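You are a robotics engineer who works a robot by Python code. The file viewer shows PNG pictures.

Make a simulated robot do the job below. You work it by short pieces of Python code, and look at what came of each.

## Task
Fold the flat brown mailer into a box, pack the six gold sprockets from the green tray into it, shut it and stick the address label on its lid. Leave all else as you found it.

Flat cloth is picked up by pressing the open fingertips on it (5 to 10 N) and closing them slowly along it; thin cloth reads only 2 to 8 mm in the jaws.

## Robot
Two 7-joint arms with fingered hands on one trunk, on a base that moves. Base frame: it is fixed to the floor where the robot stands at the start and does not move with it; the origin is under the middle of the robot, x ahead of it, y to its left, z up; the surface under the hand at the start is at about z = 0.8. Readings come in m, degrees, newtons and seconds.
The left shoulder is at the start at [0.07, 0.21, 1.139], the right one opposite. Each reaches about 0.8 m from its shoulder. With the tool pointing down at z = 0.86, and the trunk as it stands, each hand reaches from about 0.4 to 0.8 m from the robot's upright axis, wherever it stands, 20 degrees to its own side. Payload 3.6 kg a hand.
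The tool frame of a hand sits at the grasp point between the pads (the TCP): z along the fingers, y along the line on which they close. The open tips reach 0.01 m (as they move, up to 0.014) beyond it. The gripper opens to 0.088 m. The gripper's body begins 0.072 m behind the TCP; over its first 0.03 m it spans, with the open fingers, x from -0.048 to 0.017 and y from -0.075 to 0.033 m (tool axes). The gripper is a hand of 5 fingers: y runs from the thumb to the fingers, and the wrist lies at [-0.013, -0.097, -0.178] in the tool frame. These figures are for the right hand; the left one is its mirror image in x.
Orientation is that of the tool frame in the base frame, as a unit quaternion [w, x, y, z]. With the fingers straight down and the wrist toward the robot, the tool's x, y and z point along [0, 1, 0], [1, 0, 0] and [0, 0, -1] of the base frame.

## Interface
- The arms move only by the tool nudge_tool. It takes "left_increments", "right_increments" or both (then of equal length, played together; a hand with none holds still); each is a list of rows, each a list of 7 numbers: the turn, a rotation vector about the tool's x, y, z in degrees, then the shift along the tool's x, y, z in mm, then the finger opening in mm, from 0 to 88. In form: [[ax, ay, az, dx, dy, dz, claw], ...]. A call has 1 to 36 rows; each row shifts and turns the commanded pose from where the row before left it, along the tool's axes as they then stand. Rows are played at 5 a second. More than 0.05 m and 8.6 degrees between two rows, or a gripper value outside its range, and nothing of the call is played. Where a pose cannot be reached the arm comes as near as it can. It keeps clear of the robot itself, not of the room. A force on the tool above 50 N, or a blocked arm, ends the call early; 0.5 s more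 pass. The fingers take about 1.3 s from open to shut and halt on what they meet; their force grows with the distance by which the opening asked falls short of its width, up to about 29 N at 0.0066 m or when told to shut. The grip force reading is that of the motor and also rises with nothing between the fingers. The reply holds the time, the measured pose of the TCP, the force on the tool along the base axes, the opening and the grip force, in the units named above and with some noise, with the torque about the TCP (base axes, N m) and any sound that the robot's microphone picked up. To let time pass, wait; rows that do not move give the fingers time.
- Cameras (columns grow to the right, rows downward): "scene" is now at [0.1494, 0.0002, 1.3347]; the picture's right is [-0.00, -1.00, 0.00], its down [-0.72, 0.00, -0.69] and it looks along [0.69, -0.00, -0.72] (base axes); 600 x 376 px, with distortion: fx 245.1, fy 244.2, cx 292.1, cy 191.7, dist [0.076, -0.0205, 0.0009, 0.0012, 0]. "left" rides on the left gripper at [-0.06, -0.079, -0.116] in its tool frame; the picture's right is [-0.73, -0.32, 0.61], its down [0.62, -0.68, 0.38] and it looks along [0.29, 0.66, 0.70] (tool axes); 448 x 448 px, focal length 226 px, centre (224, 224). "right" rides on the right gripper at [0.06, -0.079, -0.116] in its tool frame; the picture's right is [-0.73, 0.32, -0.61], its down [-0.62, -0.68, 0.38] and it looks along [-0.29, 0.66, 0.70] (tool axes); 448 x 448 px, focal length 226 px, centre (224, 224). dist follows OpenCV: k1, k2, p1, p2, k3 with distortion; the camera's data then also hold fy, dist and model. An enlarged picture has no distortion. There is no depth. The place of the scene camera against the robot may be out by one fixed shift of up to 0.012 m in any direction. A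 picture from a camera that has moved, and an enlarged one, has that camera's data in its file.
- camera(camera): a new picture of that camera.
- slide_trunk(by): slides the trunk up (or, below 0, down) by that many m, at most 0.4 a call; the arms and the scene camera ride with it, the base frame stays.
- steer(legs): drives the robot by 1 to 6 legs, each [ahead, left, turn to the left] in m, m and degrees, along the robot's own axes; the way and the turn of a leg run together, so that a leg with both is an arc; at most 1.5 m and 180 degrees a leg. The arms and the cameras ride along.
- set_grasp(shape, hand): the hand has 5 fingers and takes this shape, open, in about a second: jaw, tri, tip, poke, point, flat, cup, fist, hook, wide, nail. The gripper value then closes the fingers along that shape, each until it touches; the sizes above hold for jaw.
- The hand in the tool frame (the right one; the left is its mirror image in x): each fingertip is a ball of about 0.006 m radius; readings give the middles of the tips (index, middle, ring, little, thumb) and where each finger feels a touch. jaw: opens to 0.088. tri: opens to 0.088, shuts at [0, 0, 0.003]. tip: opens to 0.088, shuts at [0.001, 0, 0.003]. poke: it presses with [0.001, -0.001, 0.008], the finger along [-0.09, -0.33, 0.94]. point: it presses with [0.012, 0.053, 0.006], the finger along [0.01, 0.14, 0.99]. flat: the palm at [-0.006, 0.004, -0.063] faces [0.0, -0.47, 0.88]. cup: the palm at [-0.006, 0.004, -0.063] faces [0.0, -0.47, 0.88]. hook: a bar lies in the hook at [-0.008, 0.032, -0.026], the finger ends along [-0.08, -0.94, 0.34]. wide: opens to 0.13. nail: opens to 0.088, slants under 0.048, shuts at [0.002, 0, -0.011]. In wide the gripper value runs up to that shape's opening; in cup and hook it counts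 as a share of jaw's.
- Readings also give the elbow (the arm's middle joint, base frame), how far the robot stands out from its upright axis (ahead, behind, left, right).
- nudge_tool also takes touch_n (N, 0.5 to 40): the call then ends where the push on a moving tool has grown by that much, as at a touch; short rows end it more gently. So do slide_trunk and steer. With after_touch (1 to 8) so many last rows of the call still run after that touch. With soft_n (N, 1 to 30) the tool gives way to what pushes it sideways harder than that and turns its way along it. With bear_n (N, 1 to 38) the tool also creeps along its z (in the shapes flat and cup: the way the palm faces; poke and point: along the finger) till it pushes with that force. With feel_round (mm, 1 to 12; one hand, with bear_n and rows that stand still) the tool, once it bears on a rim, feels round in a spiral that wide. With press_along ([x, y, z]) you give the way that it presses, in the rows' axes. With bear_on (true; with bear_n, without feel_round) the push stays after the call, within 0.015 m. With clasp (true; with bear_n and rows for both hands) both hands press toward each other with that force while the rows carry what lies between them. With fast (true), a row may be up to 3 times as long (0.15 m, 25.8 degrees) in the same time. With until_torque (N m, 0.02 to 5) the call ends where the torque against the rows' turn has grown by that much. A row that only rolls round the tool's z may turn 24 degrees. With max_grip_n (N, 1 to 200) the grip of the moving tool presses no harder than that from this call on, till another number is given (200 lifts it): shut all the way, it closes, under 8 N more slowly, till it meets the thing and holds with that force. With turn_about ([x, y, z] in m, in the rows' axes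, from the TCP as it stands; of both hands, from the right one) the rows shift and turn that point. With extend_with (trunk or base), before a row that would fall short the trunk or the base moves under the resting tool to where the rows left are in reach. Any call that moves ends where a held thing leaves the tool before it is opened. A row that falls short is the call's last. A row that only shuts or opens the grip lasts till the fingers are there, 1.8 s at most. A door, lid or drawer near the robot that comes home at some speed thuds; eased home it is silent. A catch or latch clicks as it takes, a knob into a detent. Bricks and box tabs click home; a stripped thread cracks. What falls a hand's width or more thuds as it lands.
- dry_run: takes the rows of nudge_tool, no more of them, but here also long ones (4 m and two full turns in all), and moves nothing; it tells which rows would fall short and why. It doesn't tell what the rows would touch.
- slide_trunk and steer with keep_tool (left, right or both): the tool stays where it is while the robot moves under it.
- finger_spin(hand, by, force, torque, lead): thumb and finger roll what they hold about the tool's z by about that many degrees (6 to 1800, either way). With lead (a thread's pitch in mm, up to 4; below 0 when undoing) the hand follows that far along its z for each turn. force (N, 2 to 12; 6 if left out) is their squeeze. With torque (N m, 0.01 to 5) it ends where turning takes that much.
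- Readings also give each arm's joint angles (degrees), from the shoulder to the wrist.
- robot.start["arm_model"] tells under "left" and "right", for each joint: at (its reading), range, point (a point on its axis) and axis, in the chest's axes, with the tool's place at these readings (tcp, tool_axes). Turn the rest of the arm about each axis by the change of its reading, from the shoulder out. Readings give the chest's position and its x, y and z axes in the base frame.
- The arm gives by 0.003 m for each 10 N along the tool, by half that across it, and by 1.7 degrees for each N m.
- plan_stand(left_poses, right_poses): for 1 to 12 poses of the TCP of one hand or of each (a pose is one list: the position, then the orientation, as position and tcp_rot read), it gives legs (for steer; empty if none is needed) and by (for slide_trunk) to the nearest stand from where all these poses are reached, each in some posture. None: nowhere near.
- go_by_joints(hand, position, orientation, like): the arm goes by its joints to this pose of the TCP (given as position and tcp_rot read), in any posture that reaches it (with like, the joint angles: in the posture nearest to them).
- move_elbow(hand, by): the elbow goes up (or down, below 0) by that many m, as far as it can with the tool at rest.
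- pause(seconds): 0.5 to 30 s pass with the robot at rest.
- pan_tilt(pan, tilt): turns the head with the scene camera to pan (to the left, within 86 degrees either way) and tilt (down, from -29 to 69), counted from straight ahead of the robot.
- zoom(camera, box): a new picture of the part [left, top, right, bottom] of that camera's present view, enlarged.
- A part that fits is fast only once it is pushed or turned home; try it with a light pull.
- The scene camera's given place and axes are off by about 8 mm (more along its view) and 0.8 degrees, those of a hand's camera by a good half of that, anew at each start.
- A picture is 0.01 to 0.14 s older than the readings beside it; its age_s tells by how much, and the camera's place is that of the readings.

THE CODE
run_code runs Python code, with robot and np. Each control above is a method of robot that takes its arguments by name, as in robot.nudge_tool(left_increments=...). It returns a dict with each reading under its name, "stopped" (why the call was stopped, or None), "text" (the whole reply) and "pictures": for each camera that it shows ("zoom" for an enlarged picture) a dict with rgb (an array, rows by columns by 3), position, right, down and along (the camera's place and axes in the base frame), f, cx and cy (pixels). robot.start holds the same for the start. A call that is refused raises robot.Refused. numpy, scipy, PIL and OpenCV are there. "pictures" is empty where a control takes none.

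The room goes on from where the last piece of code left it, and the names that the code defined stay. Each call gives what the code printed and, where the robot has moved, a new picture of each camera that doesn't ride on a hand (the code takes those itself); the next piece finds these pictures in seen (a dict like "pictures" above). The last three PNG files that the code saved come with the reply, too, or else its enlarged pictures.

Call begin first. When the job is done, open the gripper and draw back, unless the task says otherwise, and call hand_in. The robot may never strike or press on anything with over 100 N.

Request:
begin()

```text
The code runs in /workdir/runs/start0.
time: 0.0
left_position: [0.4511, 0.215, 0.9678]
left_tcp_rot: [-0.001, 0.707, 0.707, 0.0]
left_force: [0.2, -0.8, 0.9]
left_wrist_torque: [0.02, 0.0, 0.0]
left_opening: 0.0877
left_gripper_force: 0.0
left_shape: jaw
left_fingertips: [[-0.0048, 0.0493, 0.0021], [0.0092, 0.0502, 0.0033], [0.0222, 0.0505, 0.0006], [0.0356, 0.0479, -0.0163], [0.0006, -0.0505, 0.0006]]
left_joint angles: [80.0, 67.5, -77.0, 135.1, 55.7, -80.9, 68.4]
left_elbow: [0.2136, 0.4811, 1.119]
right_position: [0.5401, -0.1996, 1.0995]
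right_tcp_rot: [-0.001, 0.707, 0.707, -0.001]
right_force: [0.3, -0.2, 1.0]
right_wrist_torque: [-0.02, 0.02, 0.01]
right_opening: 0.088
right_gripper_force: 0.3
right_shape: jaw
right_fingertips: [[0.0047, 0.0489, 0.0016], [-0.0089, 0.0497, 0.0035], [-0.0227, 0.0503, -0.0006], [-0.0365, 0.0483, -0.0158], [-0.0001, -0.0501, 0.0021]]
right_joint angles: [110.6, 53.1, -90.0, 109.1, 76.2, -80.9, 57.2]
right_elbow: [0.2626, -0.4375, 1.2114]
trunk travel left (down, up): [-0.675, 0.265]
robot x, y, heading: [0.0001, -0.004, -0.3]
stands out: [0.603, 0.267, 0.548, 0.502]
chest position: [0.0036, 0.0004, 1.1389]
chest axes: [[1.0, 0.0, -0.0026], [0.0, 1.0, -0.0001], [0.0026, 0.0001, 1.0]]
head pan, tilt: [0.0, 46.2]
at 0 s; pictures: scene
```

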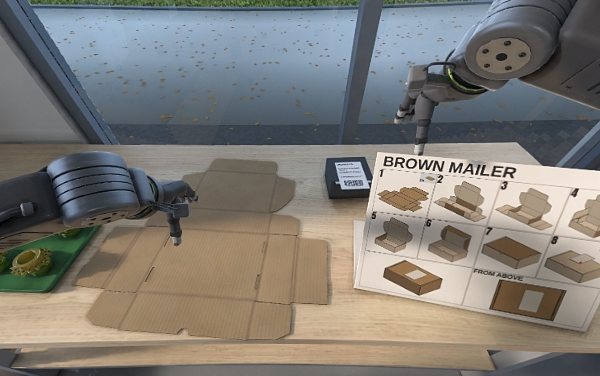

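```python
from PIL import Image
print(robot.start.keys())
print(robot.start['text'])
print(robot.start['arm_model'])
r=robot.zoom(camera='scene', box=[350,140,600,340])
p=r['pictures']['zoom']; print({k:v for k,v in p.items() if k!='rgb'}, p['rgb'].shape)
Image.fromarray(p['rgb']).save('card.png')
r=robot.zoom(camera='scene', box=[60,145,350,350])
Image.fromarray(r['pictures']['zoom']['rgb']).save('m.png')
```

```text
dict_keys(['stopped', 'text', 'time', 'left_position', 'left_tcp_rot', 'left_force', 'left_wrist_torque', 'left_opening', 'left_gripper_force', 'left_shape', 'left_fingertips', 'left_joint angles', 'left_elbow', 'right_position', 'right_tcp_rot', 'right_force', 'right_wrist_torque', 'right_opening', 'right_gripper_force', 'right_shape', 'right_fingertips', 'right_joint angles', 'right_elbow', 'trunk travel left (down, up)', 'robot x, y, heading', 'stands out', 'chest position', 'chest axes', 'head pan, tilt', 'pictures', 'arm_model'])
time: 0.0
left_position: [0.4511, 0.215, 0.9678]
left_tcp_rot: [-0.001, 0.707, 0.707, 0.0]
left_force: [0.2, -0.8, 0.9]
left_wrist_torque: [0.02, 0.0, 0.0]
left_opening: 0.0877
left_gripper_force: 0.0
left_shape: jaw
left_fingertips: [[-0.0048, 0.0493, 0.0021], [0.0092, 0.0502, 0.0033], [0.0222, 0.0505, 0.0006], [0.0356, 0.0479, -0.0163], [0.0006, -0.0505, 0.0006]]
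left_joint angles: [80.0, 67.5, -77.0, 135.1, 55.7, -80.9, 68.4]
left_elbow: [0.2136, 0.4811, 1.119]
right_position: [0.5401, -0.1996, 1.0995]
right_tcp_rot: [-0.001, 0.707, 0.707, -0.001]
right_force: [0.3, -0.2, 1.0]
right_wrist_torque: [-0.02, 0.02, 0.01]
right_opening: 0.088
right_gripper_force: 0.3
right_shape: jaw
right_fingertips: [[0.0047, 0.0489, 0.0016], [-0.0089, 0.0497, 0.0035], [-0.0227, 0.0503, -0.0006], [-0.0365, 0.0483, -0.0158], [-0.0001, -0.0501, 0.0021]]
right_joint angles: [110.6, 53.1, -90.0, 109.1, 76.2, -80.9, 57.2]
right_elbow: [0.2626, -0.4375, 1.2114]
trunk travel left (down, up): [-0.675, 0.265]
robot x, y, heading: [0.0001, -0.004, -0.3]
stands out: [0.603, 0.267, 0.548, 0.502]
chest position: [0.0036, 0.0004, 1.1389]
chest axes: [[1.0, 0.0, -0.0026], [0.0, 1.0, -0.0001], [0.0026, 0.0001, 1.0]]
head pan, tilt: [0.0, 46.2]
{'left': {'at': [80.0, 67.47, -76.99, 135.09, 55.71, -80.9, 68.35], 'range': [[-66.0, 170.0], [-23.0, 147.0], [-147.0, 147.0], [2.0, 144.0], [-164.0, 164.0], [-81.0, 81.0], [-172.0, 172.0]], 'point': [[0.0671, 0.1422, 0.0003], [0.0671, 0.2101, 0.0003], [0.1018, 0.2951, -0.0057], [0.2098, 0.4826, -0.0177], [0.2726, 0.4084, -0.0089], [0.349, 0.2266, 0.0098], [0.3823, 0.2266, -0.034]], 'axis': [[0.0, -1.0, -0.0001], [0.171, -0.0001, 0.9853], [-0.3775, -0.9237, 0.0654], [0.0382, -0.0861, -0.9956], [-0.3858, 0.9178, -0.0942], [-0.74, -0.3688, -0.5625], [-0.6051, -0.0002, 0.7962]], 'slides': [False, False, False, False, False, False, False], 'tcp': [0.4466, 0.2141, -0.1677], 'tool_axes': [[0.0, 1.0, 0.0002], [1.0, 0.0, 0.0041], [0.0041, 0.0002, -1.0]]}, 'right': {'at': [110.58, 53.07, -89.97, 109.1, 76.2, -80.92, 57.16], 'range': [[-66.0, 170.0], [-23.0, 147.0], [-147.0, 147.0], [2.0, 144.0], [-164.0, 164.0], [-81.0, 81.0], [-172.0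, 172.0]], 'point': [[0.0671, -0.1425, 0.0003], [0.0671, -0.2105, 0.0003], [0.1188, -0.284, 0.0198], [0.2612, -0.4382, 0.0737], [0.3325, -0.3772, 0.1008], [0.436, -0.213, 0.1401], [0.4692, -0.213, 0.0963]], 'axis': [[0.0, -1.0, -0.0001], [0.354, 0.0001, -0.9353], [0.562, -0.7994, 0.2126], [-0.3543, -0.0004, 0.9351], [0.5224, 0.8293, 0.1983], [0.6687, -0.5428, 0.5082], [0.6049, -0.0004, -0.7963]], 'slides': [False, False, False, False, False, False, False], 'tcp': [0.5335, -0.2004, -0.0374], 'tool_axes': [[0.0007, 1.0, 0.0], [1.0, -0.0007, 0.0039], [0.0039, 0.0, -1.0]]}}
{'position': array([1.4940e-01, 2.0000e-04, 1.3347e+00]), 'right': array([-6.e-04, -1.e+00,  1.e-04]), 'down': array([-7.230e-01,  3.000e-04, -6.908e-01]), 'along': array([ 6.908e-01, -5.000e-04, -7.230e-01]), 'f': 470.7, 'cx': 28.7, 'cy': 98.8, 'age_s': 0.086} (377, 600, 3)
at 0 s; pictures: card.png, m.png
```

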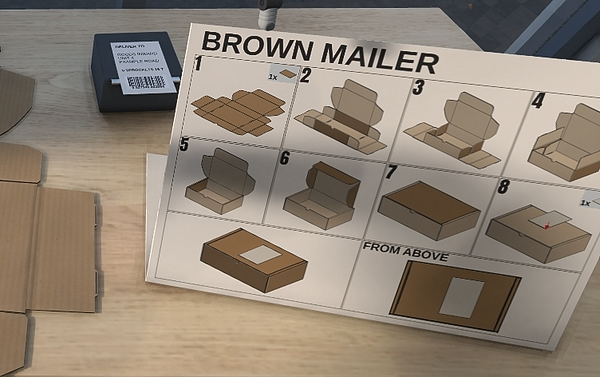

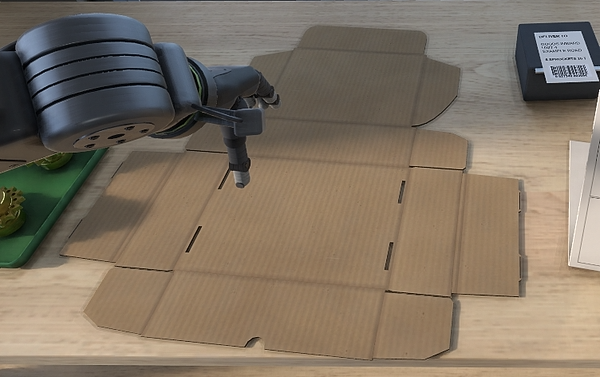

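```python
r=robot.pan_tilt(pan=-35, tilt=40)
print(r['text'])
p=r['pictures']['scene']; Image.fromarray(p['rgb']).save('s.png')
for c in ['left','right']:
    r=robot.camera(camera=c); Image.fromarray(r['pictures'][c]['rgb']).save(c+'.png')
```

```text
time: 1.4
left_position: [0.4511, 0.2151, 0.9682]
left_tcp_rot: [-0.001, 0.707, 0.707, 0.0]
left_force: [0.3, 0.4, -0.8]
left_wrist_torque: [0.01, -0.02, -0.02]
left_opening: 0.0877
left_gripper_force: 0.0
left_shape: jaw
left_fingertips: [[-0.0048, 0.0493, 0.0021], [0.0092, 0.0502, 0.0033], [0.0222, 0.0505, 0.0006], [0.0356, 0.0479, -0.0163], [0.0006, -0.0505, 0.0006]]
left_joint angles: [80.1, 67.5, -76.9, 135.0, 55.9, -80.9, 68.3]
left_elbow: [0.2136, 0.4811, 1.119]
right_position: [0.5403, -0.1995, 1.0998]
right_tcp_rot: [-0.001, 0.707, 0.707, -0.001]
right_force: [-0.6, 0.0, -0.2]
right_wrist_torque: [0.0, -0.03, 0.0]
right_opening: 0.088
right_gripper_force: 0.0
right_shape: jaw
right_fingertips: [[0.0047, 0.0489, 0.0016], [-0.0089, 0.0497, 0.0035], [-0.0227, 0.0503, -0.0006], [-0.0365, 0.0483, -0.0158], [-0.0001, -0.0501, 0.0021]]
right_joint angles: [110.6, 53.0, -90.0, 109.0, 76.3, -81.0, 57.1]
right_elbow: [0.2658, -0.4387, 1.2115]
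trunk travel left (down, up): [-0.675, 0.265]
robot x, y, heading: [0.0001, -0.004, -0.3]
stands out: [0.603, 0.267, 0.548, 0.502]
chest position: [0.0036, 0.0003, 1.1389]
chest axes: [[1.0, 0.0, -0.0025], [0.0, 1.0, -0.0001], [0.0025, 0.0001, 1.0]]
head pan, tilt: [-35.0, 40.1]
Traceback (most recent call last):
  File "code2", line 4, in <module>
    p=r['pictures']['scene']; Image.fromarray(p['rgb']).save('s.png')
      ~~~~~~~~~~~~~^^^^^^^^^
KeyError: 'scene'
at 1 s; pictures: scene
```

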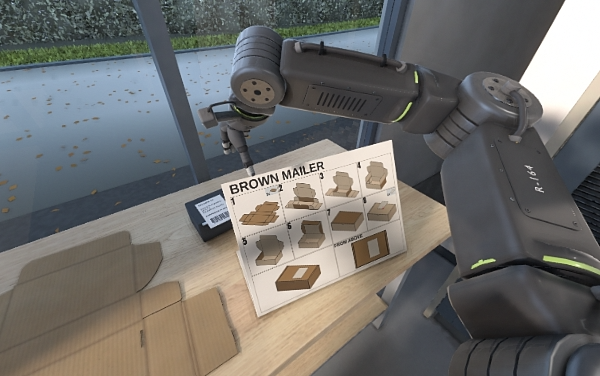

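```python
def Z(box,name,cam='scene'):
    r=robot.zoom(camera=cam, box=box); p=r['pictures']['zoom']; Image.fromarray(p['rgb']).save(name); return p
Z([225,175,325,240],'a.png'); Z([310,150,410,215],'b.png'); Z([240,200,410,310],'c.png')
```

```text
at 1 s; pictures: a.png, b.png, c.png
```

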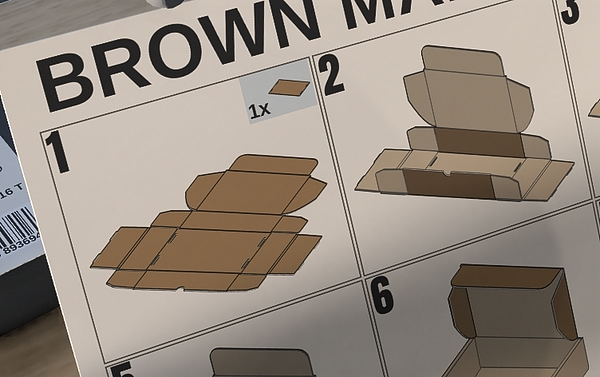

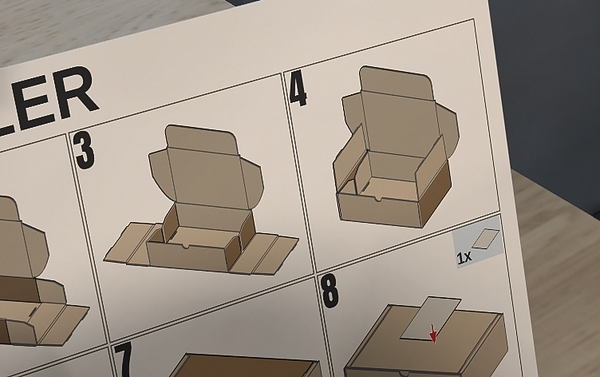

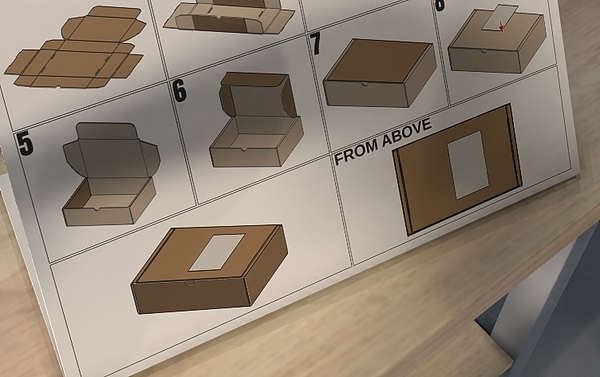

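```python
Z([250,215,335,270],'a.png'); Z([325,195,405,245],'b.png'); Z([330,225,410,278],'c.png')
```

```text
at 1 s; pictures: a.png, b.png, c.png
```

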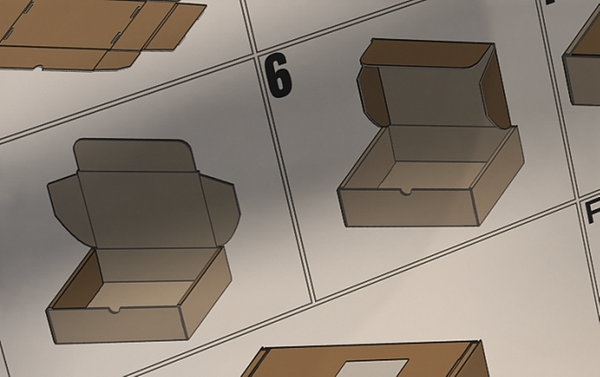

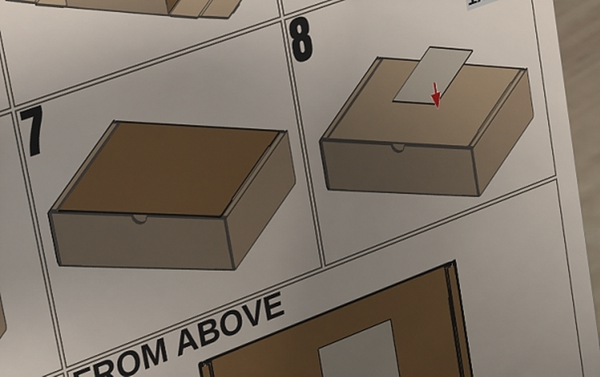

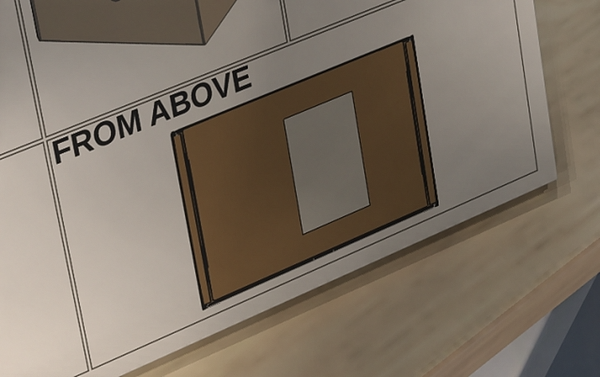

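```python
r=robot.pan_tilt(pan=35, tilt=50)
for c in ['left','right']:
    r=robot.camera(camera=c); Image.fromarray(r['pictures'][c]['rgb']).save(c+'.png')
```

```text
at 3 s; pictures: scene, left.png, right.png
```

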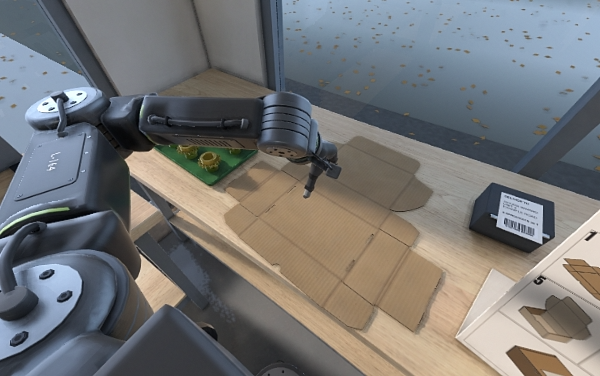

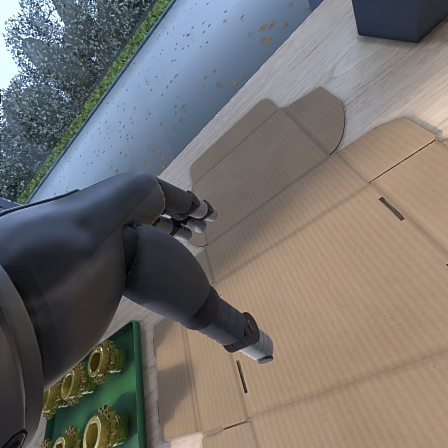

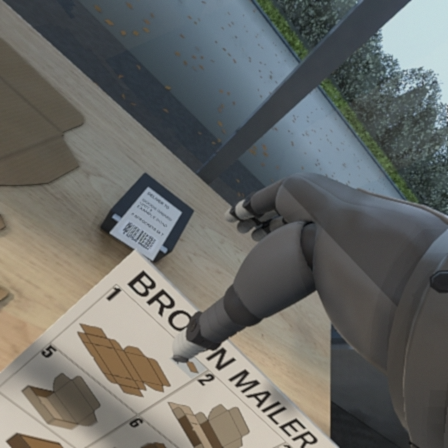

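```python
import cv2, time
from scipy.spatial.transform import Rotation as Rot, Slerp
np.set_printoptions(precision=4, suppress=True, linewidth=160)
ST={'r':r}
def q2R(q): return Rot.from_quat([q[1],q[2],q[3],q[0]]).as_matrix()
def R2q(R):
    q=Rot.from_matrix(R).as_quat(); return [float(q[3]),float(q[0]),float(q[1]),float(q[2])]
def upd(r):
    if 'left_position' in r: ST['r']=r
    return r
def pose(h):
    r=ST['r']; return np.array(r[h+'_position']), q2R(r[h+'_tcp_rot'])
GR={'left':88,'right':88}
def rd(r=None,hs=('left','right')):
    r=r or ST['r']
    print('t',r['time'],'stopped:',r['stopped'])
    for h in hs:
        print(' ',h,r[h+'_position'],r[h+'_tcp_rot'],'F',r[h+'_force'],'T',r[h+'_wrist_torque'],'op',r[h+'_opening'],'gf',r[h+'_gripper_force'],'J',r[h+'_joint angles'])
    known=('time','left_','right_','trunk travel','robot x','stands out','chest ','head pan')
    for l in r['text'].split('\n'):
        if not l.startswith(known) or 'touch' in l: print('  >>',l)
def rows_between(p0,R0,p1,R1,g,n):
    rv=Rot.from_matrix(R0.T@R1).as_rotvec()
    out=[]; R=R0; 
    for i in range(n):
        d=R.T@((p1-p0)/n)*1000
        out.append([*map(float,np.degrees(rv/n)),*map(float,d),float(g)])
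        R=R@Rot.from_rotvec(rv/n).as_matrix()
    return out
def nsteps(p0,R0,p1,R1,step=0.03,astep=7):
    a=np.degrees(np.linalg.norm(Rot.from_matrix(R0.T@R1).as_rotvec()))
    return max(1,int(np.ceil(np.linalg.norm(p1-p0)/step)),int(np.ceil(a/astep)))
R_DOWN=np.array([[0,1,0],[1,0,0],[0,0,-1.]]).T
def Rz(a): return Rot.from_euler('z',a,degrees=True).as_matrix()
def Ry(a): return Rot.from_euler('y',a,degrees=True).as_matrix()
def Rx(a): return Rot.from_euler('x',a,degrees=True).as_matrix()
r=upd(robot.pause(seconds=0.5)); print(r.keys())
p0,R0=pose('left')
rows=rows_between(p0,R0,np.array([0.45,0.45,1.15]),R_DOWN,88,10)
print(robot.dry_run(left_increments=rows)['text'])
```

```text
dict_keys(['stopped', 'text', 'time', 'left_position', 'left_tcp_rot', 'left_force', 'left_mean force', 'left_wrist_torque', 'left_opening', 'left_gripper_force', 'left_shape', 'left_fingertips', 'left_joint angles', 'left_elbow', 'right_position', 'right_tcp_rot', 'right_force', 'right_mean force', 'right_wrist_torque', 'right_opening', 'right_gripper_force', 'right_shape', 'right_fingertips', 'right_joint angles', 'right_elbow', 'trunk travel left (down, up)', 'robot x, y, heading', 'stands out', 'chest position', 'chest axes', 'head pan, tilt', 'pictures'])
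left hand would fall short: row 10 (row 10: joint 1, 6 at its end (1 is at the shoulder); short by 0.017 m and 0.0 degrees; another posture of the arm reaches the last pose; with extend_with the robot looks for a place from which the rows are in reach)
left fingertips at the last pose, as now bent (base frame): [[0.498, 0.444, 1.149], [0.499, 0.458, 1.148], [0.499, 0.472, 1.151], [0.497, 0.485, 1.167], [0.399, 0.449, 1.15]]
at 4 s; pictures: scene
```

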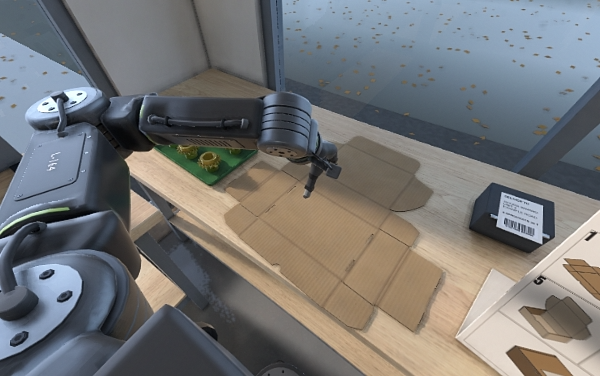

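```python
def move(h,p,R=None,g=None,step=0.03,astep=7,dry=False,**kw):
    p0,R0=pose(h); p=np.array(p,float); R=R0 if R is None else R
    if g is None: g=GR[h]
    n=nsteps(p0,R0,p,R,step,astep)
    rows=rows_between(p0,R0,p,R,g,n)
    if dry:
        print(robot.dry_run(**{h+'_increments':rows[:36]})['text']); return
    GR[h]=g
    for i in range(0,len(rows),36):
        r=upd(robot.nudge_tool(**{h+'_increments':rows[i:i+36]},**kw))
        if r['stopped']: break
    return r
r=move('left',[0.52,0.40,1.10],R_DOWN); rd()
r=upd(robot.pan_tilt(pan=8, tilt=55))
r=robot.camera(camera='scene'); p=r['pictures']['scene']; print({k:v for k,v in p.items() if k!='rgb'})
```

```text
t 6.7 stopped: None
  left [0.5191, 0.3999, 1.1007] [-0.001, 0.707, 0.707, 0.0] F [0.4, -0.5, 0.0] T [-0.02, -0.02, 0.0] op 0.0877 gf 0.2 J [95.7, 76.3, -71.5, 100.7, 80.7, -79.5, 24.0]
  right [0.5385, -0.1995, 1.0993] [0.0, 0.707, 0.707, -0.001] F [-0.4, 0.4, 0.4] T [0.02, 0.0, 0.01] op 0.088 gf 0.0 J [110.2, 53.2, -90.2, 109.4, 75.8, -80.6, 57.4]
  >> left joints allow a turn about the tool's z of: [60.0, -50.0]
{'position': array([0.1375, 0.0127, 1.3251]), 'right': array([ 0.14  , -0.9901,  0.0002]), 'down': array([-0.8128, -0.1151, -0.5711]), 'along': array([ 0.5655,  0.0798, -0.8209]), 'f': 245.1, 'cx': 292.1, 'cy': 191.7, 'fy': 244.2, 'dist': array([ 0.076 , -0.0205,  0.0009,  0.0012,  0.    ]), 'model': 'radial', 'age_s': 0.104}
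at 8 s; pictures: scene
```

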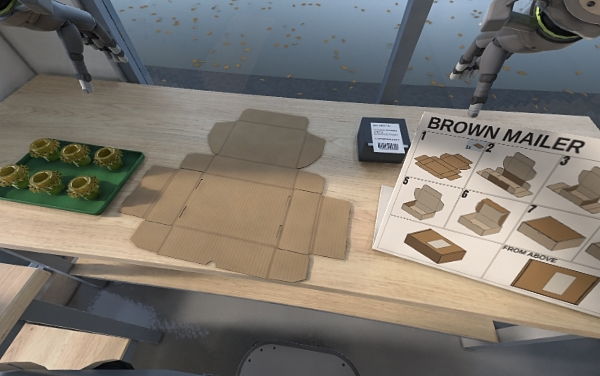

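```python
def proj(p,P):
    P=np.asarray(P,float); d=P-p['position']
    x=d@p['right']; y=d@p['down']; z=d@p['along']
    x=x/z; y=y/z
    if p.get('dist') is not None and np.any(p['dist']):
        k1,k2,p1,p2,k3=p['dist']; r2=x*x+y*y; rad=1+k1*r2+k2*r2*r2+k3*r2**3
        x,y=x*rad+2*p1*x*y+p2*(r2+2*x*x), y*rad+p1*(r2+2*y*y)+2*p2*x*y
    u=p['f']*x+p['cx']; v=p.get('fy',p['f'])*y+p['cy']
    u=np.where(z>0,u,-1e4); v=np.where(z>0,v,-1e4)
    return np.stack([u,v],-1)
def ray(p,u,v):
    if p.get('dist') is not None and np.any(p['dist']):
        K=np.array([[p['f'],0,p['cx']],[0,p.get('fy',p['f']),p['cy']],[0,0,1]])
        x,y=cv2.undistortPoints(np.array([[[u,v]]],float),K,np.array(p['dist']))[0,0]
    else: x=(u-p['cx'])/p['f']; y=(v-p['cy'])/p['f']
    d=p['along']+x*p['right']+y*p['down']; return d/np.linalg.norm(d)
def hit(p,u,v,z):
    d=ray(p,u,v); return p['position']+d*(z-p['position'][2])/d[2]
def tri(obs):
    A=np.zeros((3,3)); b=np.zeros(3)
    for p,u,v in obs:
        d=ray(p,u,v); M=np.eye(3)-np.outer(d,d); A+=M; b+=M@p['position']
    X=np.linalg.solve(A,b)
    return X,[float(np.linalg.norm(np.cross(X-p['position'],ray(p,u,v)))) for p,u,v in obs]
def ortho(ps,x0,x1,y0,y1,z,res=0.0005,grid=0.02,name=None):
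    if isinstance(ps,dict): ps=[ps]
    xs=np.arange(x1,x0,-res); ys=np.arange(y1,y0,-res)
    X,Y=np.meshgrid(xs,ys,indexing='ij'); P=np.stack([X,Y,np.full_like(X,z)],-1)
    out=np.zeros(X.shape+(3,),np.uint8)
    for p in ps:
        uv=proj(p,P).astype(np.float32); H,W=p['rgb'].shape[:2]
        im=cv2.remap(np.ascontiguousarray(p['rgb']),uv[...,0],uv[...,1],cv2.INTER_CUBIC)
        m=(uv[...,0]>1)&(uv[...,0]<W-2)&(uv[...,1]>1)&(uv[...,1]<H-2)
        out[m]=im[m]
    if grid:
        for x in np.arange(np.ceil(x0/grid)*grid,x1,grid):
            i=int(round((x1-x)/res)); cv2.line(out,(0,i),(8,i),(255,0,0),1); cv2.putText(out,'%.2f'%x,(9,i+4),0,0.35,(255,0,0),1)
            for y in np.arange(np.ceil(y0/grid)*grid,y1,grid):
                j=int(round((y1-y)/res)); cv2.circle(out,(j,i),1,(0,0,255),-1)
        for y in np.arange(np.ceil(y0/grid)*grid,y1,grid):
            j=int(round((y1-y)/res)); cv2.line(out,(j,0),(j,8),(255,0,0),1); cv2.putText(out,'%.2f'%y,(j-14,19),0,0.35,(255,0,0),1)
    if name: Image.fromarray(out).save(name)
    return out
def Zp(box,cam='scene'): return robot.zoom(camera=cam, box=[float(b) for b in box])['pictures']['zoom']
def cam(c,name=None):
    p=robot.camera(camera=c)['pictures'][c]
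    if name: Image.fromarray(p['rgb']).save(name)
    return p
ps=[Zp(b) for b in ([110,100,240,182],[230,100,360,182],[110,160,240,242],[230,160,360,242],[110,210,240,292],[230,210,360,292])]
ps0=ps
o=ortho(ps,0.27,0.75,-0.14,0.38,0.8,name='o.png')
```

```text
at 8 s; pictures: o.png
```

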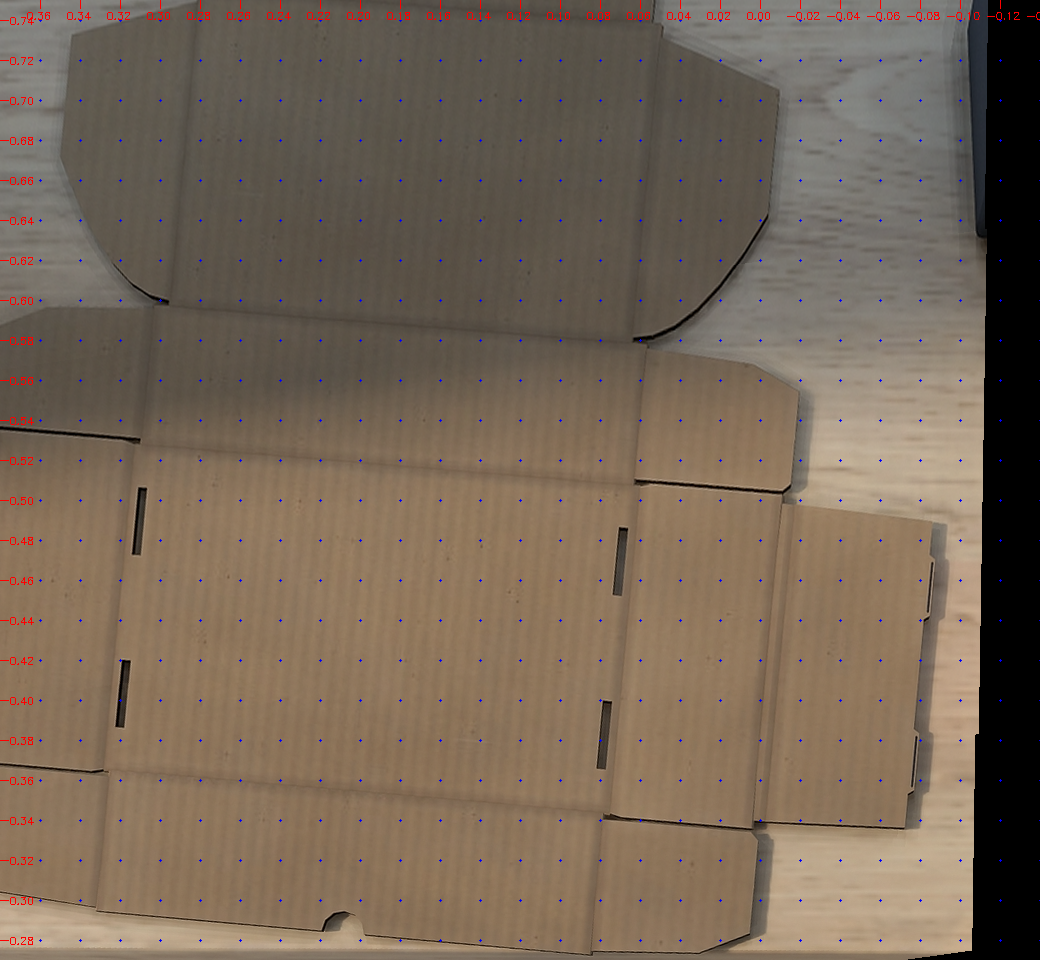

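```python
ps=[cam('scene')]+[Zp(b) for b in ([0,120,160,220],[330,100,430,170])]+ps0
o=ortho(ps,0.2,0.95,-0.45,0.85,0.8,res=0.001,grid=0.05,name='o.png')
Z([0,125,150,220],'a.png'); Z([345,105,425,170],'b.png')
```

```text
at 8 s; pictures: o.png, a.png, b.png
```

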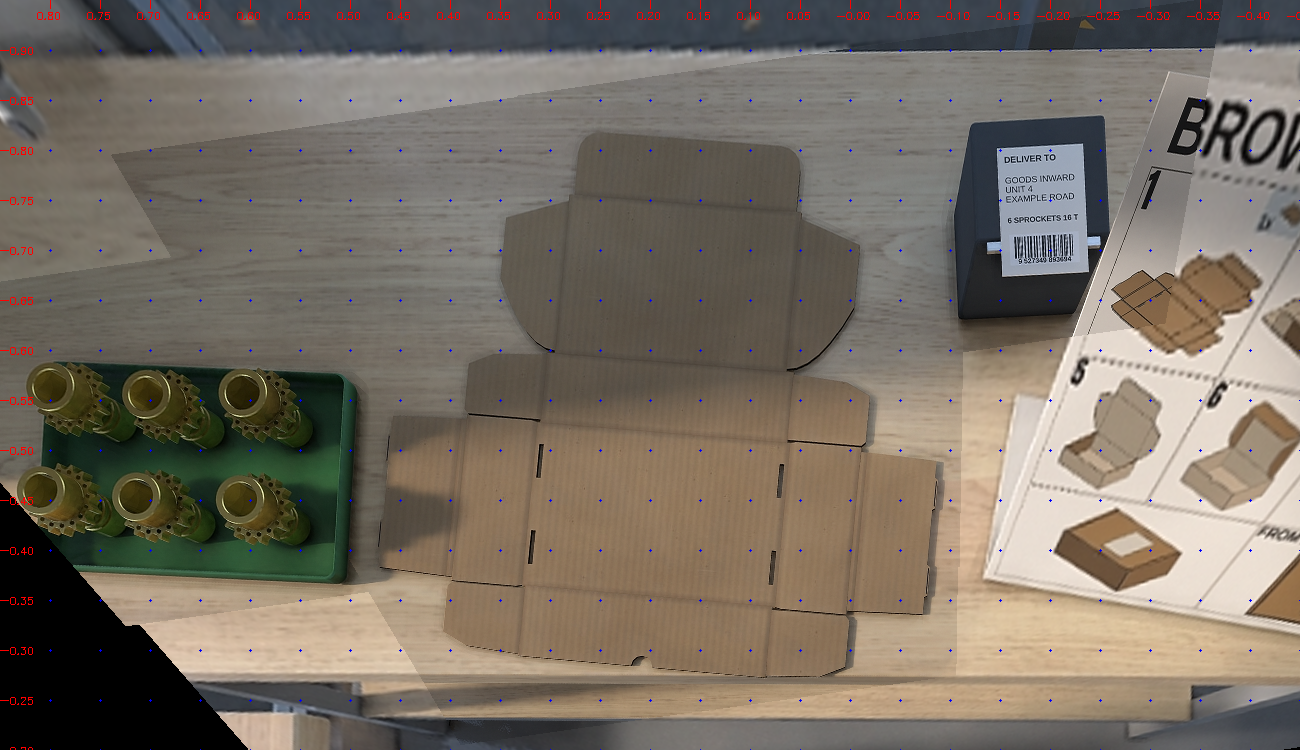

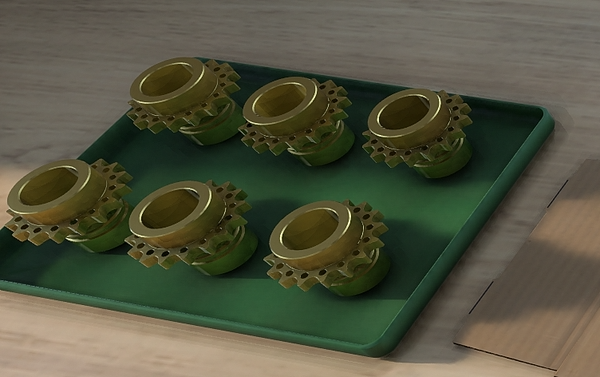

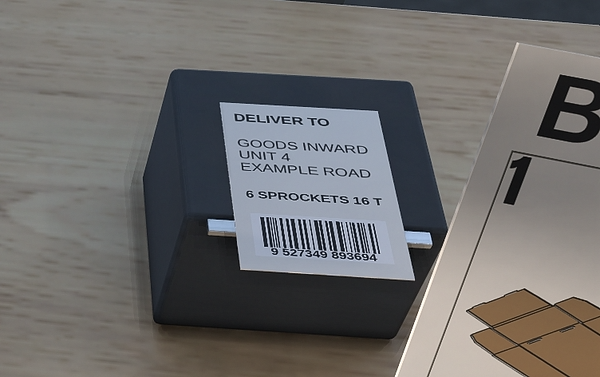

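```python
card_a=cam('scene')
r=upd(robot.pan_tilt(pan=80, tilt=62)); pl=cam('scene','a.png')
r=upd(robot.pan_tilt(pan=-80, tilt=62)); pr=cam('scene','b.png')
r=upd(robot.pan_tilt(pan=0, tilt=69)); pd=cam('scene')
```

```text
at 15 s; pictures: scene, a.png, b.png
```

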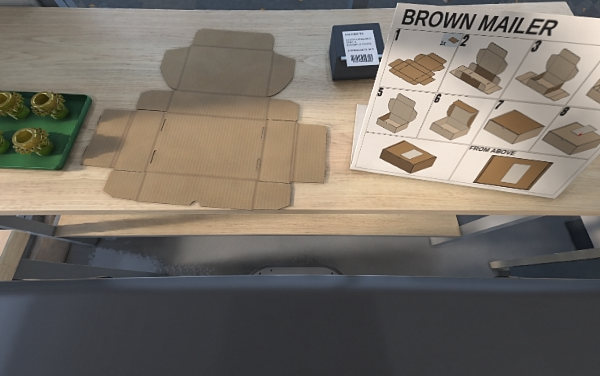

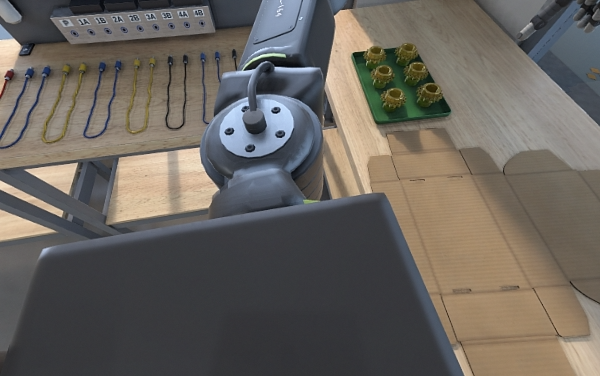

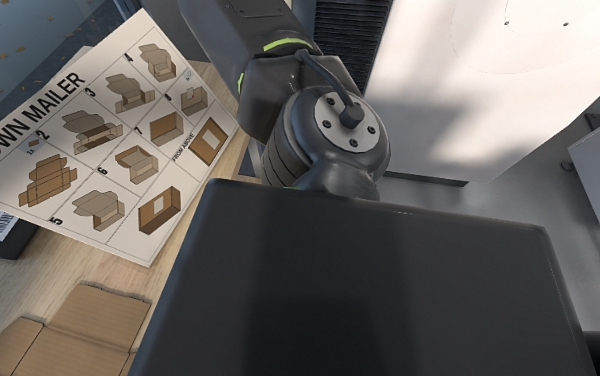

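```python
for uv in [(0,170),(200,147),(100,158),(200,55),(30,45)]: print('bench',hit(pl,*uv,0.8))
print('card TL',tri([(card_a,421,112),(pd,397,3),(robot.start['pictures']['scene'],376,152)]))
print('card BL',tri([(card_a,376,249),(pd,354,169),(robot.start['pictures']['scene'],354,288),(pr,148,267)]))
print('card TR', tri([(pr,144,9),(pd,600,20)]))
print('slot', hit(pd,153,157,0.8), hit(pd,260,164,0.8), hit(pl,416,177,0.8), hit(pl,461,290,0.8))
for uv in [(250,275),(296,267),(340,275)]: print('base',hit(pd,*uv,0.25))
```

```text
bench [-0.5572  0.5232  0.8   ]
bench [-0.1016  0.5177  0.8   ]
bench [-0.3411  0.5221  0.8   ]
bench [-0.097  0.899  0.8  ]
bench [-0.6287  1.0236  0.8   ]
card TL (array([ 0.5423, -0.1647,  1.0369]), [0.0009071063303571179, 0.0007517315840159242, 0.00018726453933741726])
card BL (array([ 0.35  , -0.1264,  0.84  ]), [0.004793147022307527, 0.00393048706002253, 0.004794813916059021, 0.007108146481123759])
card TR (array([-1.2204,  1.6065,  2.255 ]), [0.009028276267608052, 0.00902827626760803])
slot [0.3982 0.3195 0.8   ] [0.3813 0.0746 0.8   ] [0.4135 0.333  0.8   ] [0.3912 0.0808 0.8   ]
base [0.1616 0.1707 0.25  ]
base [ 0.1917 -0.0158  0.25  ]
base [ 0.1618 -0.1933  0.25  ]
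at 15 s; pictures: none, as the robot has not moved
```

```python
import datetime; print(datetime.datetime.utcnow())
r=upd(robot.steer(legs=[[-0.12,0.0,0],[0,0.19,0]])); print(r['text'])
r=upd(robot.pan_tilt(pan=0, tilt=48))
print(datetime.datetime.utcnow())
```

```text
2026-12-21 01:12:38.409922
time: 17.5
left_position: [0.3973, 0.5961, 1.1003]
left_tcp_rot: [0.0, 0.705, 0.709, -0.001]
left_force: [-0.1, 0.0, -0.4]
left_wrist_torque: [-0.02, 0.03, -0.01]
left_opening: 0.0877
left_gripper_force: 0.1
left_shape: jaw
left_fingertips: [[-0.0048, 0.0493, 0.0021], [0.0092, 0.0502, 0.0033], [0.0222, 0.0505, 0.0006], [0.0356, 0.0479, -0.0163], [0.0006, -0.0505, 0.0006]]
left_joint angles: [95.7, 76.3, -71.5, 100.7, 80.7, -79.5, 24.0]
left_elbow: [0.0471, 0.6971, 1.1625]
right_position: [0.4197, -0.0036, 1.0992]
right_tcp_rot: [0.0, 0.705, 0.709, -0.001]
right_force: [0.2, 0.0, 0.8]
right_wrist_torque: [0.02, -0.06, -0.03]
right_opening: 0.088
right_gripper_force: 0.0
right_shape: jaw
right_fingertips: [[0.0047, 0.0489, 0.0016], [-0.0089, 0.0497, 0.0035], [-0.0227, 0.0503, -0.0006], [-0.0365, 0.0483, -0.0158], [-0.0001, -0.0501, 0.0021]]
right_joint angles: [110.2, 53.2, -90.2, 109.4, 75.7, -80.6, 57.5]
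right_elbow: [0.1484, -0.2451, 1.2138]
trunk travel left (down, up): [-0.679, 0.261]
robot x, y, heading: [-0.1166, 0.1926, 0.3]
stands out: [0.603, 0.267, 0.568, 0.501]
chest position: [-0.1166, 0.1922, 1.1437]
chest axes: [[1.0, 0.0055, -0.0025], [-0.0055, 1.0, -0.0017], [0.0025, 0.0017, 1.0]]
head pan, tilt: [0.0, 68.8]
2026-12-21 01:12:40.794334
at 19 s; pictures: scene
```

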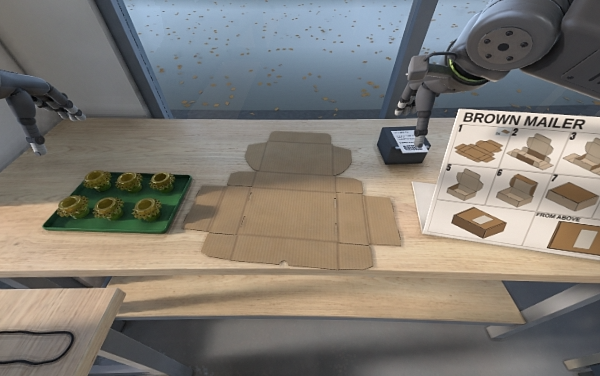

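```python
from scipy.optimize import least_squares
AM=robot.start['arm_model']
def chest(r=None):
    r=r or ST['r']; return np.array(r['chest position']), np.array(r['chest axes']).T
def fk(h,q,ch=None,full=False):
    m=AM[h]; c,C=ch or chest()
    R=np.eye(3); t=np.zeros(3); pts=[]; axs=[]
    for i in range(7):
        a=np.array(m['axis'][i]); a=a/np.linalg.norm(a); p=np.array(m['point'][i])
        pts.append(R@p+t); axs.append(R@a)
        Ri=Rot.from_rotvec(a*np.radians(q[i]-m['at'][i])).as_matrix()
        t=R@(p-Ri@p)+t; R=R@Ri
    P=c+C@(R@np.array(m['tcp'])+t); RR=C@R@np.array(m['tool_axes']).T
    if full: return P,RR,np.array([c+C@p for p in pts]),np.array([C@a for a in axs])
    return P,RR
for h in ('left','right'):
    P,R=fk(h,ST['r'][h+'_joint angles']); p,R0=pose(h)
    print(P-p, np.degrees(Rot.from_matrix(R.T@R0).as_rotvec()))
def ik(h,p,R,q0=None,ch=None,margin=2,iters=80):
    m=AM[h]; lo=np.array(m['range'])[:,0]+margin; hi=np.array(m['range'])[:,1]-margin
    q=np.clip(np.array(q0 if q0 is not None else ST['r'][h+'_joint angles'],float),lo,hi)
    for it in range(iters):
        P,RR,pts,axs=fk(h,q,ch,True)
        e=np.r_[p-P,0.25*Rot.from_matrix(R@RR.T).as_rotvec()]
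        if np.linalg.norm(e)<2e-4: break
        J=np.r_[np.cross(axs,P-pts).T,0.25*axs.T]
        free=np.ones(7,bool)
        for k in range(4):
            Jf=J*free
            dq=np.degrees(Jf.T@np.linalg.solve(Jf@Jf.T+1e-4*np.eye(6),e))
            bad=((q<=lo+1e-6)&(dq<0))|((q>=hi-1e-6)&(dq>0))
            if not bad.any(): break
            free&=~bad
        s=np.abs(dq).max()
        if s>12: dq*=12/s
        q=np.clip(q+dq,lo,hi)
    return q,float(np.linalg.norm(e))
t0=time.time(); print(ik('right',np.array([0.45,0.12,0.9]),R_DOWN), time.time()-t0)
for sh in ['poke','point','nail','tip','flat','hook','fist','jaw']:
    r=upd(robot.set_grasp(shape=sh,hand='right')); print(sh,r['right_opening'],r['right_fingertips'])
    if sh in('poke','point','nail'):
        Z([370,30,490,160],sh+'.png')
```

```text
[-0.0032 -0.0006  0.0027] [ 0.0655  0.0301 -0.1036]
[-0.0042 -0.0015  0.0006] [ 0.0024 -0.0087 -0.0556]
(array([  90.2804,   31.0806, -102.2353,  100.6514,   50.5474,  -68.5116,   81.232 ]), 3.229559407080318e-05) 0.0028934478759765625
poke 0.0002 [[0.0003, 0.0059, 0.0042], [-0.0082, -0.0029, -0.0349], [-0.0211, -0.0067, -0.0418], [-0.0322, -0.0066, -0.0468], [0.0083, 0.0012, -0.0318]]
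point 0.0002 [[0.0108, 0.0499, 0.0022], [-0.0075, -0.0072, -0.0433], [-0.0207, -0.0085, -0.049], [-0.0318, -0.0092, -0.0504], [0.0161, 0.0281, -0.0233]]
nail 0.0832 [[0.0, 0.0501, 0.0025], [-0.0068, -0.0044, -0.0415], [-0.0208, -0.0074, -0.0477], [-0.0299, -0.0067, -0.0534], [0.0005, -0.0468, 0.0018]]
tip 0.0807 [[0.0006, 0.0486, 0.0027], [-0.008, -0.0034, -0.0408], [-0.0212, -0.0054, -0.0477], [-0.0307, -0.0068, -0.0514], [-0.0007, -0.0499, 0.0012]]
flat 0.0001 [[0.0087, 0.0755, -0.0138], [-0.009, 0.0858, -0.0125], [-0.0277, 0.0746, -0.0124], [-0.0471, 0.0548, -0.023], [0.0425, 0.0438, -0.0373]]
hook 0.0402 [[0.0071, 0.0289, -0.012], [-0.0082, 0.0316, -0.0072], [-0.0241, 0.0299, -0.0112], [-0.0397, 0.023, -0.0241], [0.041, 0.0416, -0.0354]]
fist 0.0 [[0.0044, -0.0056, -0.0469], [-0.0082, -0.0066, -0.0449], [-0.0222, -0.0083, -0.048], [-0.0325, -0.009, -0.0498], [0.0183, 0.0185, -0.0164]]
jaw 0.0797 [[0.0061, 0.0475, 0.0037], [-0.0092, 0.0427, 0.0043], [-0.0241, 0.0437, 0.0012], [-0.0361, 0.0383, -0.0104], [0.0025, -0.0479, 0.0018]]
at 28 s; pictures: scene, poke.png, point.png, nail.png
```

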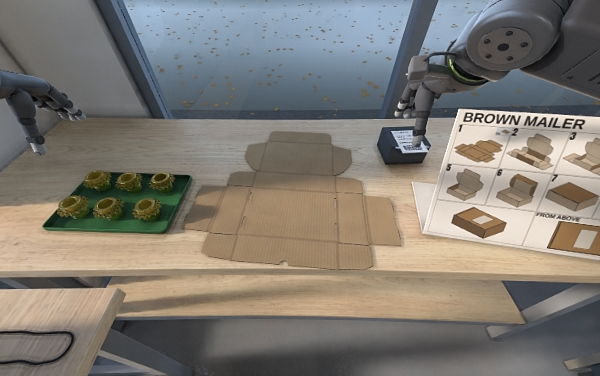

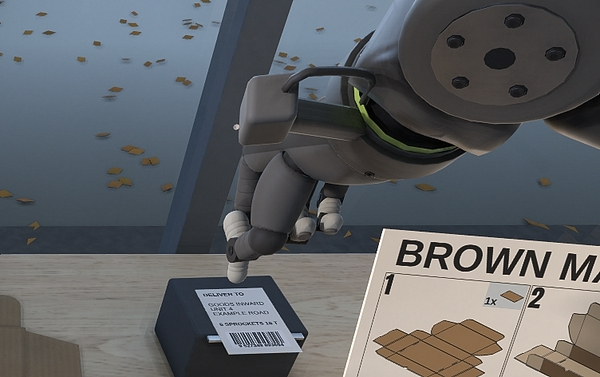

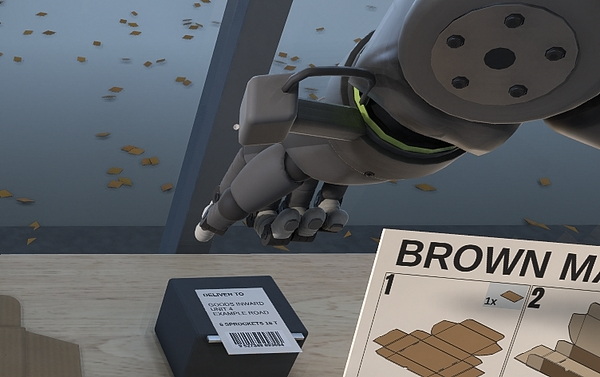

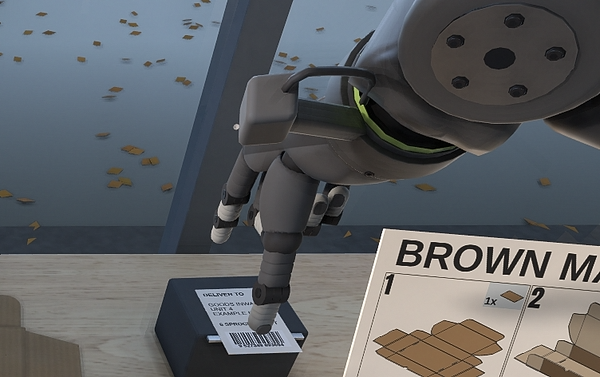

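```python
r=move('right',[0.42,0.17,1.05],Rz(80)@R_DOWN); rd(hs=['right'])
sc=cam('scene'); c=proj(sc,pose('right')[0]+np.array([0,-0.03,0.07])); print(c)
ims=[]
for sh in ['jaw','poke','point','nail','flat','hook']:
    r=upd(robot.set_grasp(shape=sh,hand='right')); r=upd(robot.pause(seconds=0.7)); print(sh,r['right_opening'],r['right_fingertips'])
    ims.append(Zp([c[0]-80,c[1]-50,c[0]+80,c[1]+50])['rgb'])
Image.fromarray(np.vstack([np.hstack(ims[:2]),np.hstack(ims[2:4]),np.hstack(ims[4:])])).save('a.png')
```

```text
t 32.0 stopped: None
  right [0.4184, 0.1692, 1.0509] [0.0, 0.086, 0.996, -0.001] F [-0.5, -0.3, -0.4] T [-0.01, 0.0, -0.02] op 0.0864 gf 0.1 J [97.1, 31.6, -85.2, 86.8, 111.1, -64.9, -26.2]
  >> right joints allow a turn about the tool's z of: [150.0, -40.0]
[325.182  106.8043]
jaw 0.0864 [[0.0038, 0.0499, 0.0016], [-0.0093, 0.0496, 0.0039], [-0.0241, 0.0502, 0.0003], [-0.0348, 0.0464, -0.0145], [0.0, -0.0497, 0.0009]]
poke 0.0 [[0.0017, -0.0013, 0.0015], [-0.0077, -0.0032, -0.0392], [-0.0207, -0.0065, -0.0462], [-0.0314, -0.0067, -0.0499], [0.0057, -0.0021, -0.0346]]
point 0.0 [[0.0116, 0.0497, 0.0015], [-0.0079, -0.005, -0.049], [-0.0211, -0.0075, -0.0526], [-0.0308, -0.0083, -0.0563], [0.0153, 0.026, -0.0231]]
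nail 0.0823 [[-0.0007, 0.0491, 0.0028], [-0.0068, -0.0021, -0.0399], [-0.0214, -0.0057, -0.0479], [-0.0292, -0.0062, -0.0528], [0.0006, -0.0498, 0.0011]]
flat 0.0001 [[0.0093, 0.0781, -0.0176], [-0.0093, 0.0905, -0.0172], [-0.027, 0.0788, -0.0148], [-0.0462, 0.0629, -0.0301], [0.035, 0.0463, -0.039]]
hook 0.0399 [[0.0073, 0.028, -0.0137], [-0.0081, 0.0312, -0.0096], [-0.0237, 0.0264, -0.0131], [-0.0389, 0.018, -0.0264], [0.0401, 0.0412, -0.0349]]
at 43 s; pictures: scene, a.png
```

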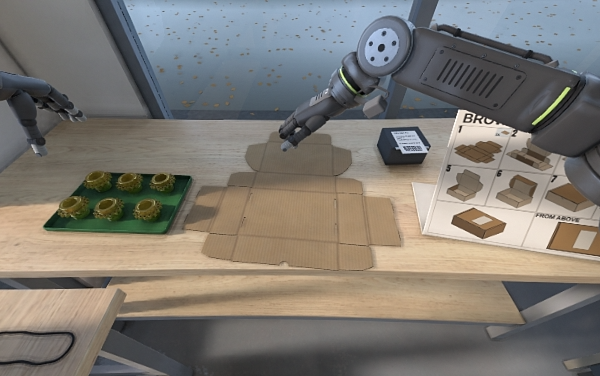

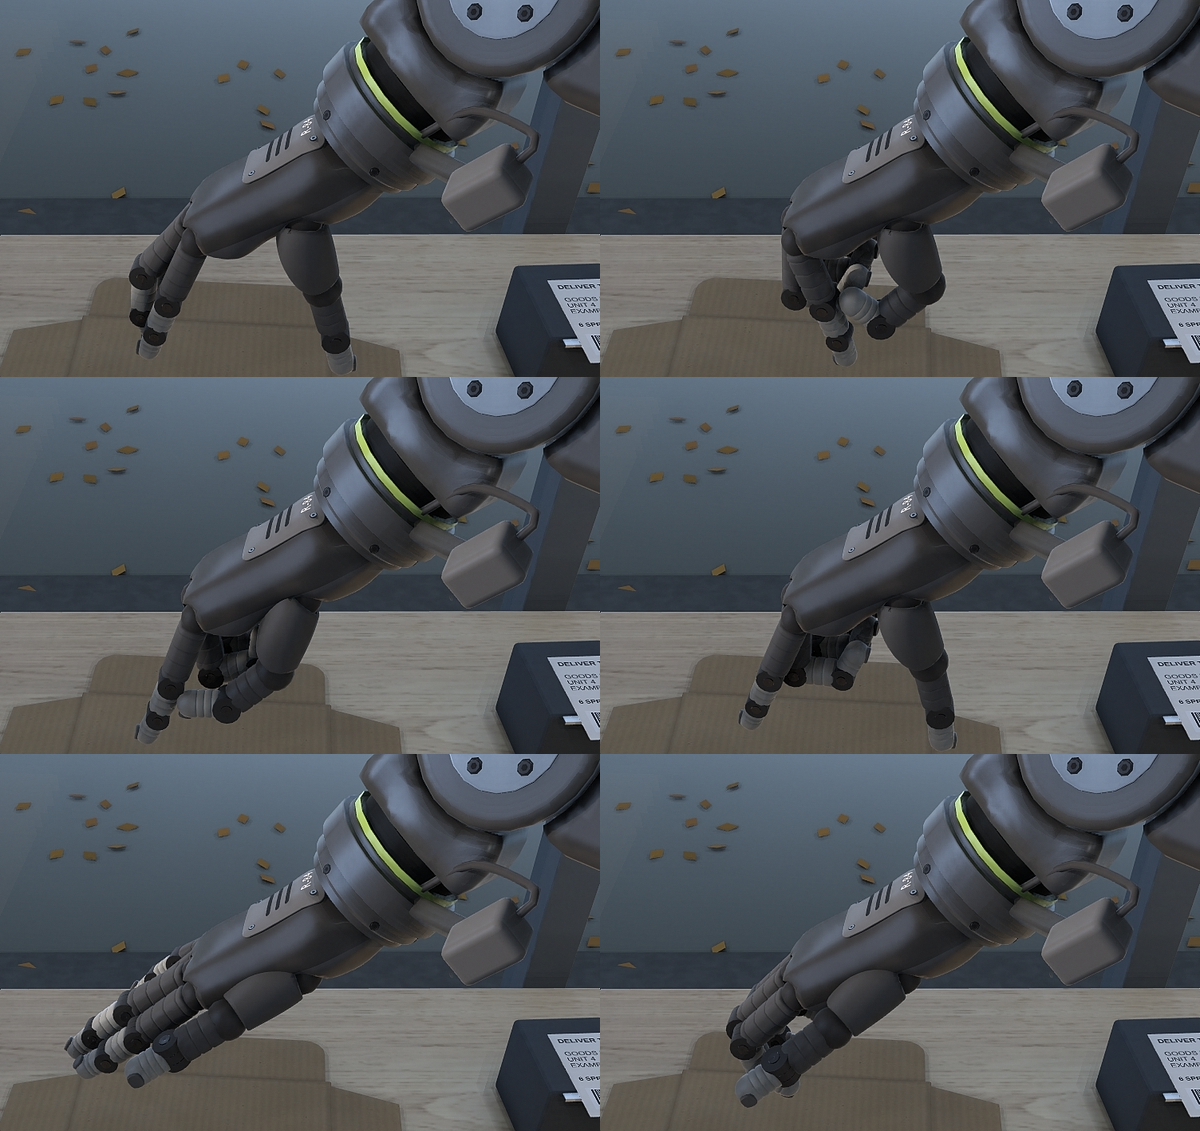

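```python
r=upd(robot.set_grasp(shape='poke',hand='right')); r=upd(robot.set_grasp(shape='poke',hand='left'))
GR['left']=GR['right']=0
CAL=[]
def grab(c):
    upd(robot.pause(seconds=0.5))
    if c=='scene':
        boxes=[[x,y,x+200,y+125] for x in (60,200,340) for y in (90,190)]
    else:
        boxes=[[x,y,x+224,y+224] for x in (0,224) for y in (0,224)]
    full=cam(c); tiles=[Zp(b,c) for b in boxes]
    CAL.append(dict(cam=c,full=full,tiles=tiles,r=ST['r']))
    return full
ims=[]
for p,R in [([0.42,0.17,1.0],Rz(80)@R_DOWN),([0.45,0.15,0.98],Rz(40)@R_DOWN),([0.50,0.10,0.98],Rz(10)@Ry(10)@R_DOWN),([0.48,0.2,0.95],Rz(60)@Ry(15)@R_DOWN)]:
    r=move('right',p,R); print(r['stopped'],r['right_position'],r['right_fingertips'][0]); ims.append(grab('right')['rgb'])
r=move('right',[0.42,0.0,1.1],Rz(20)@R_DOWN)
for p,R in [([0.42,0.22,1.0],Rz(-80)@R_DOWN),([0.45,0.25,0.98],Rz(-40)@R_DOWN),([0.50,0.30,0.98],Rz(-10)@Ry(10)@R_DOWN),([0.48,0.2,0.95],Rz(-60)@Ry(15)@R_DOWN)]:
    r=move('left',p,R); print(r['stopped'],r['left_position']); ims.append(grab('left')['rgb'])
r=move('left',[0.42,0.45,1.1],Rz(-20)@R_DOWN)
grab('scene')
Image.fromarray(np.vstack([np.hstack(ims[:4]),np.hstack(ims[4:])])).save('a.png')
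print({k:v for k,v in CAL[0]['tiles'][0].items() if k!='rgb'},CAL[0]['tiles'][0]['rgb'].shape)
```

```text
None [0.4213, 0.1721, 1.0] [0.0025, 0.0005, 0.0017]
None [0.4502, 0.1481, 0.9797] [0.0025, 0.0005, 0.0017]
None [0.4978, 0.0984, 0.9802] [0.0025, 0.0005, 0.0017]
None [0.4821, 0.2005, 0.9499] [0.0025, 0.0005, 0.0017]
None [0.4189, 0.2195, 1.0011]
None [0.4517, 0.25, 0.981]
None [0.5006, 0.3003, 0.9814]
None [0.479, 0.1998, 0.9479]
{'position': array([0.3478, 0.1031, 1.1168]), 'right': array([0.7719, 0.1935, 0.6056]), 'down': array([ 0.4958, -0.7795, -0.3829]), 'along': array([ 0.398 ,  0.5958, -0.6975]), 'f': 453.0, 'cx': 448.0, 'cy': 448.0, 'age_s': 0.103} (448, 448, 3)
at 73 s; pictures: scene, a.png
```

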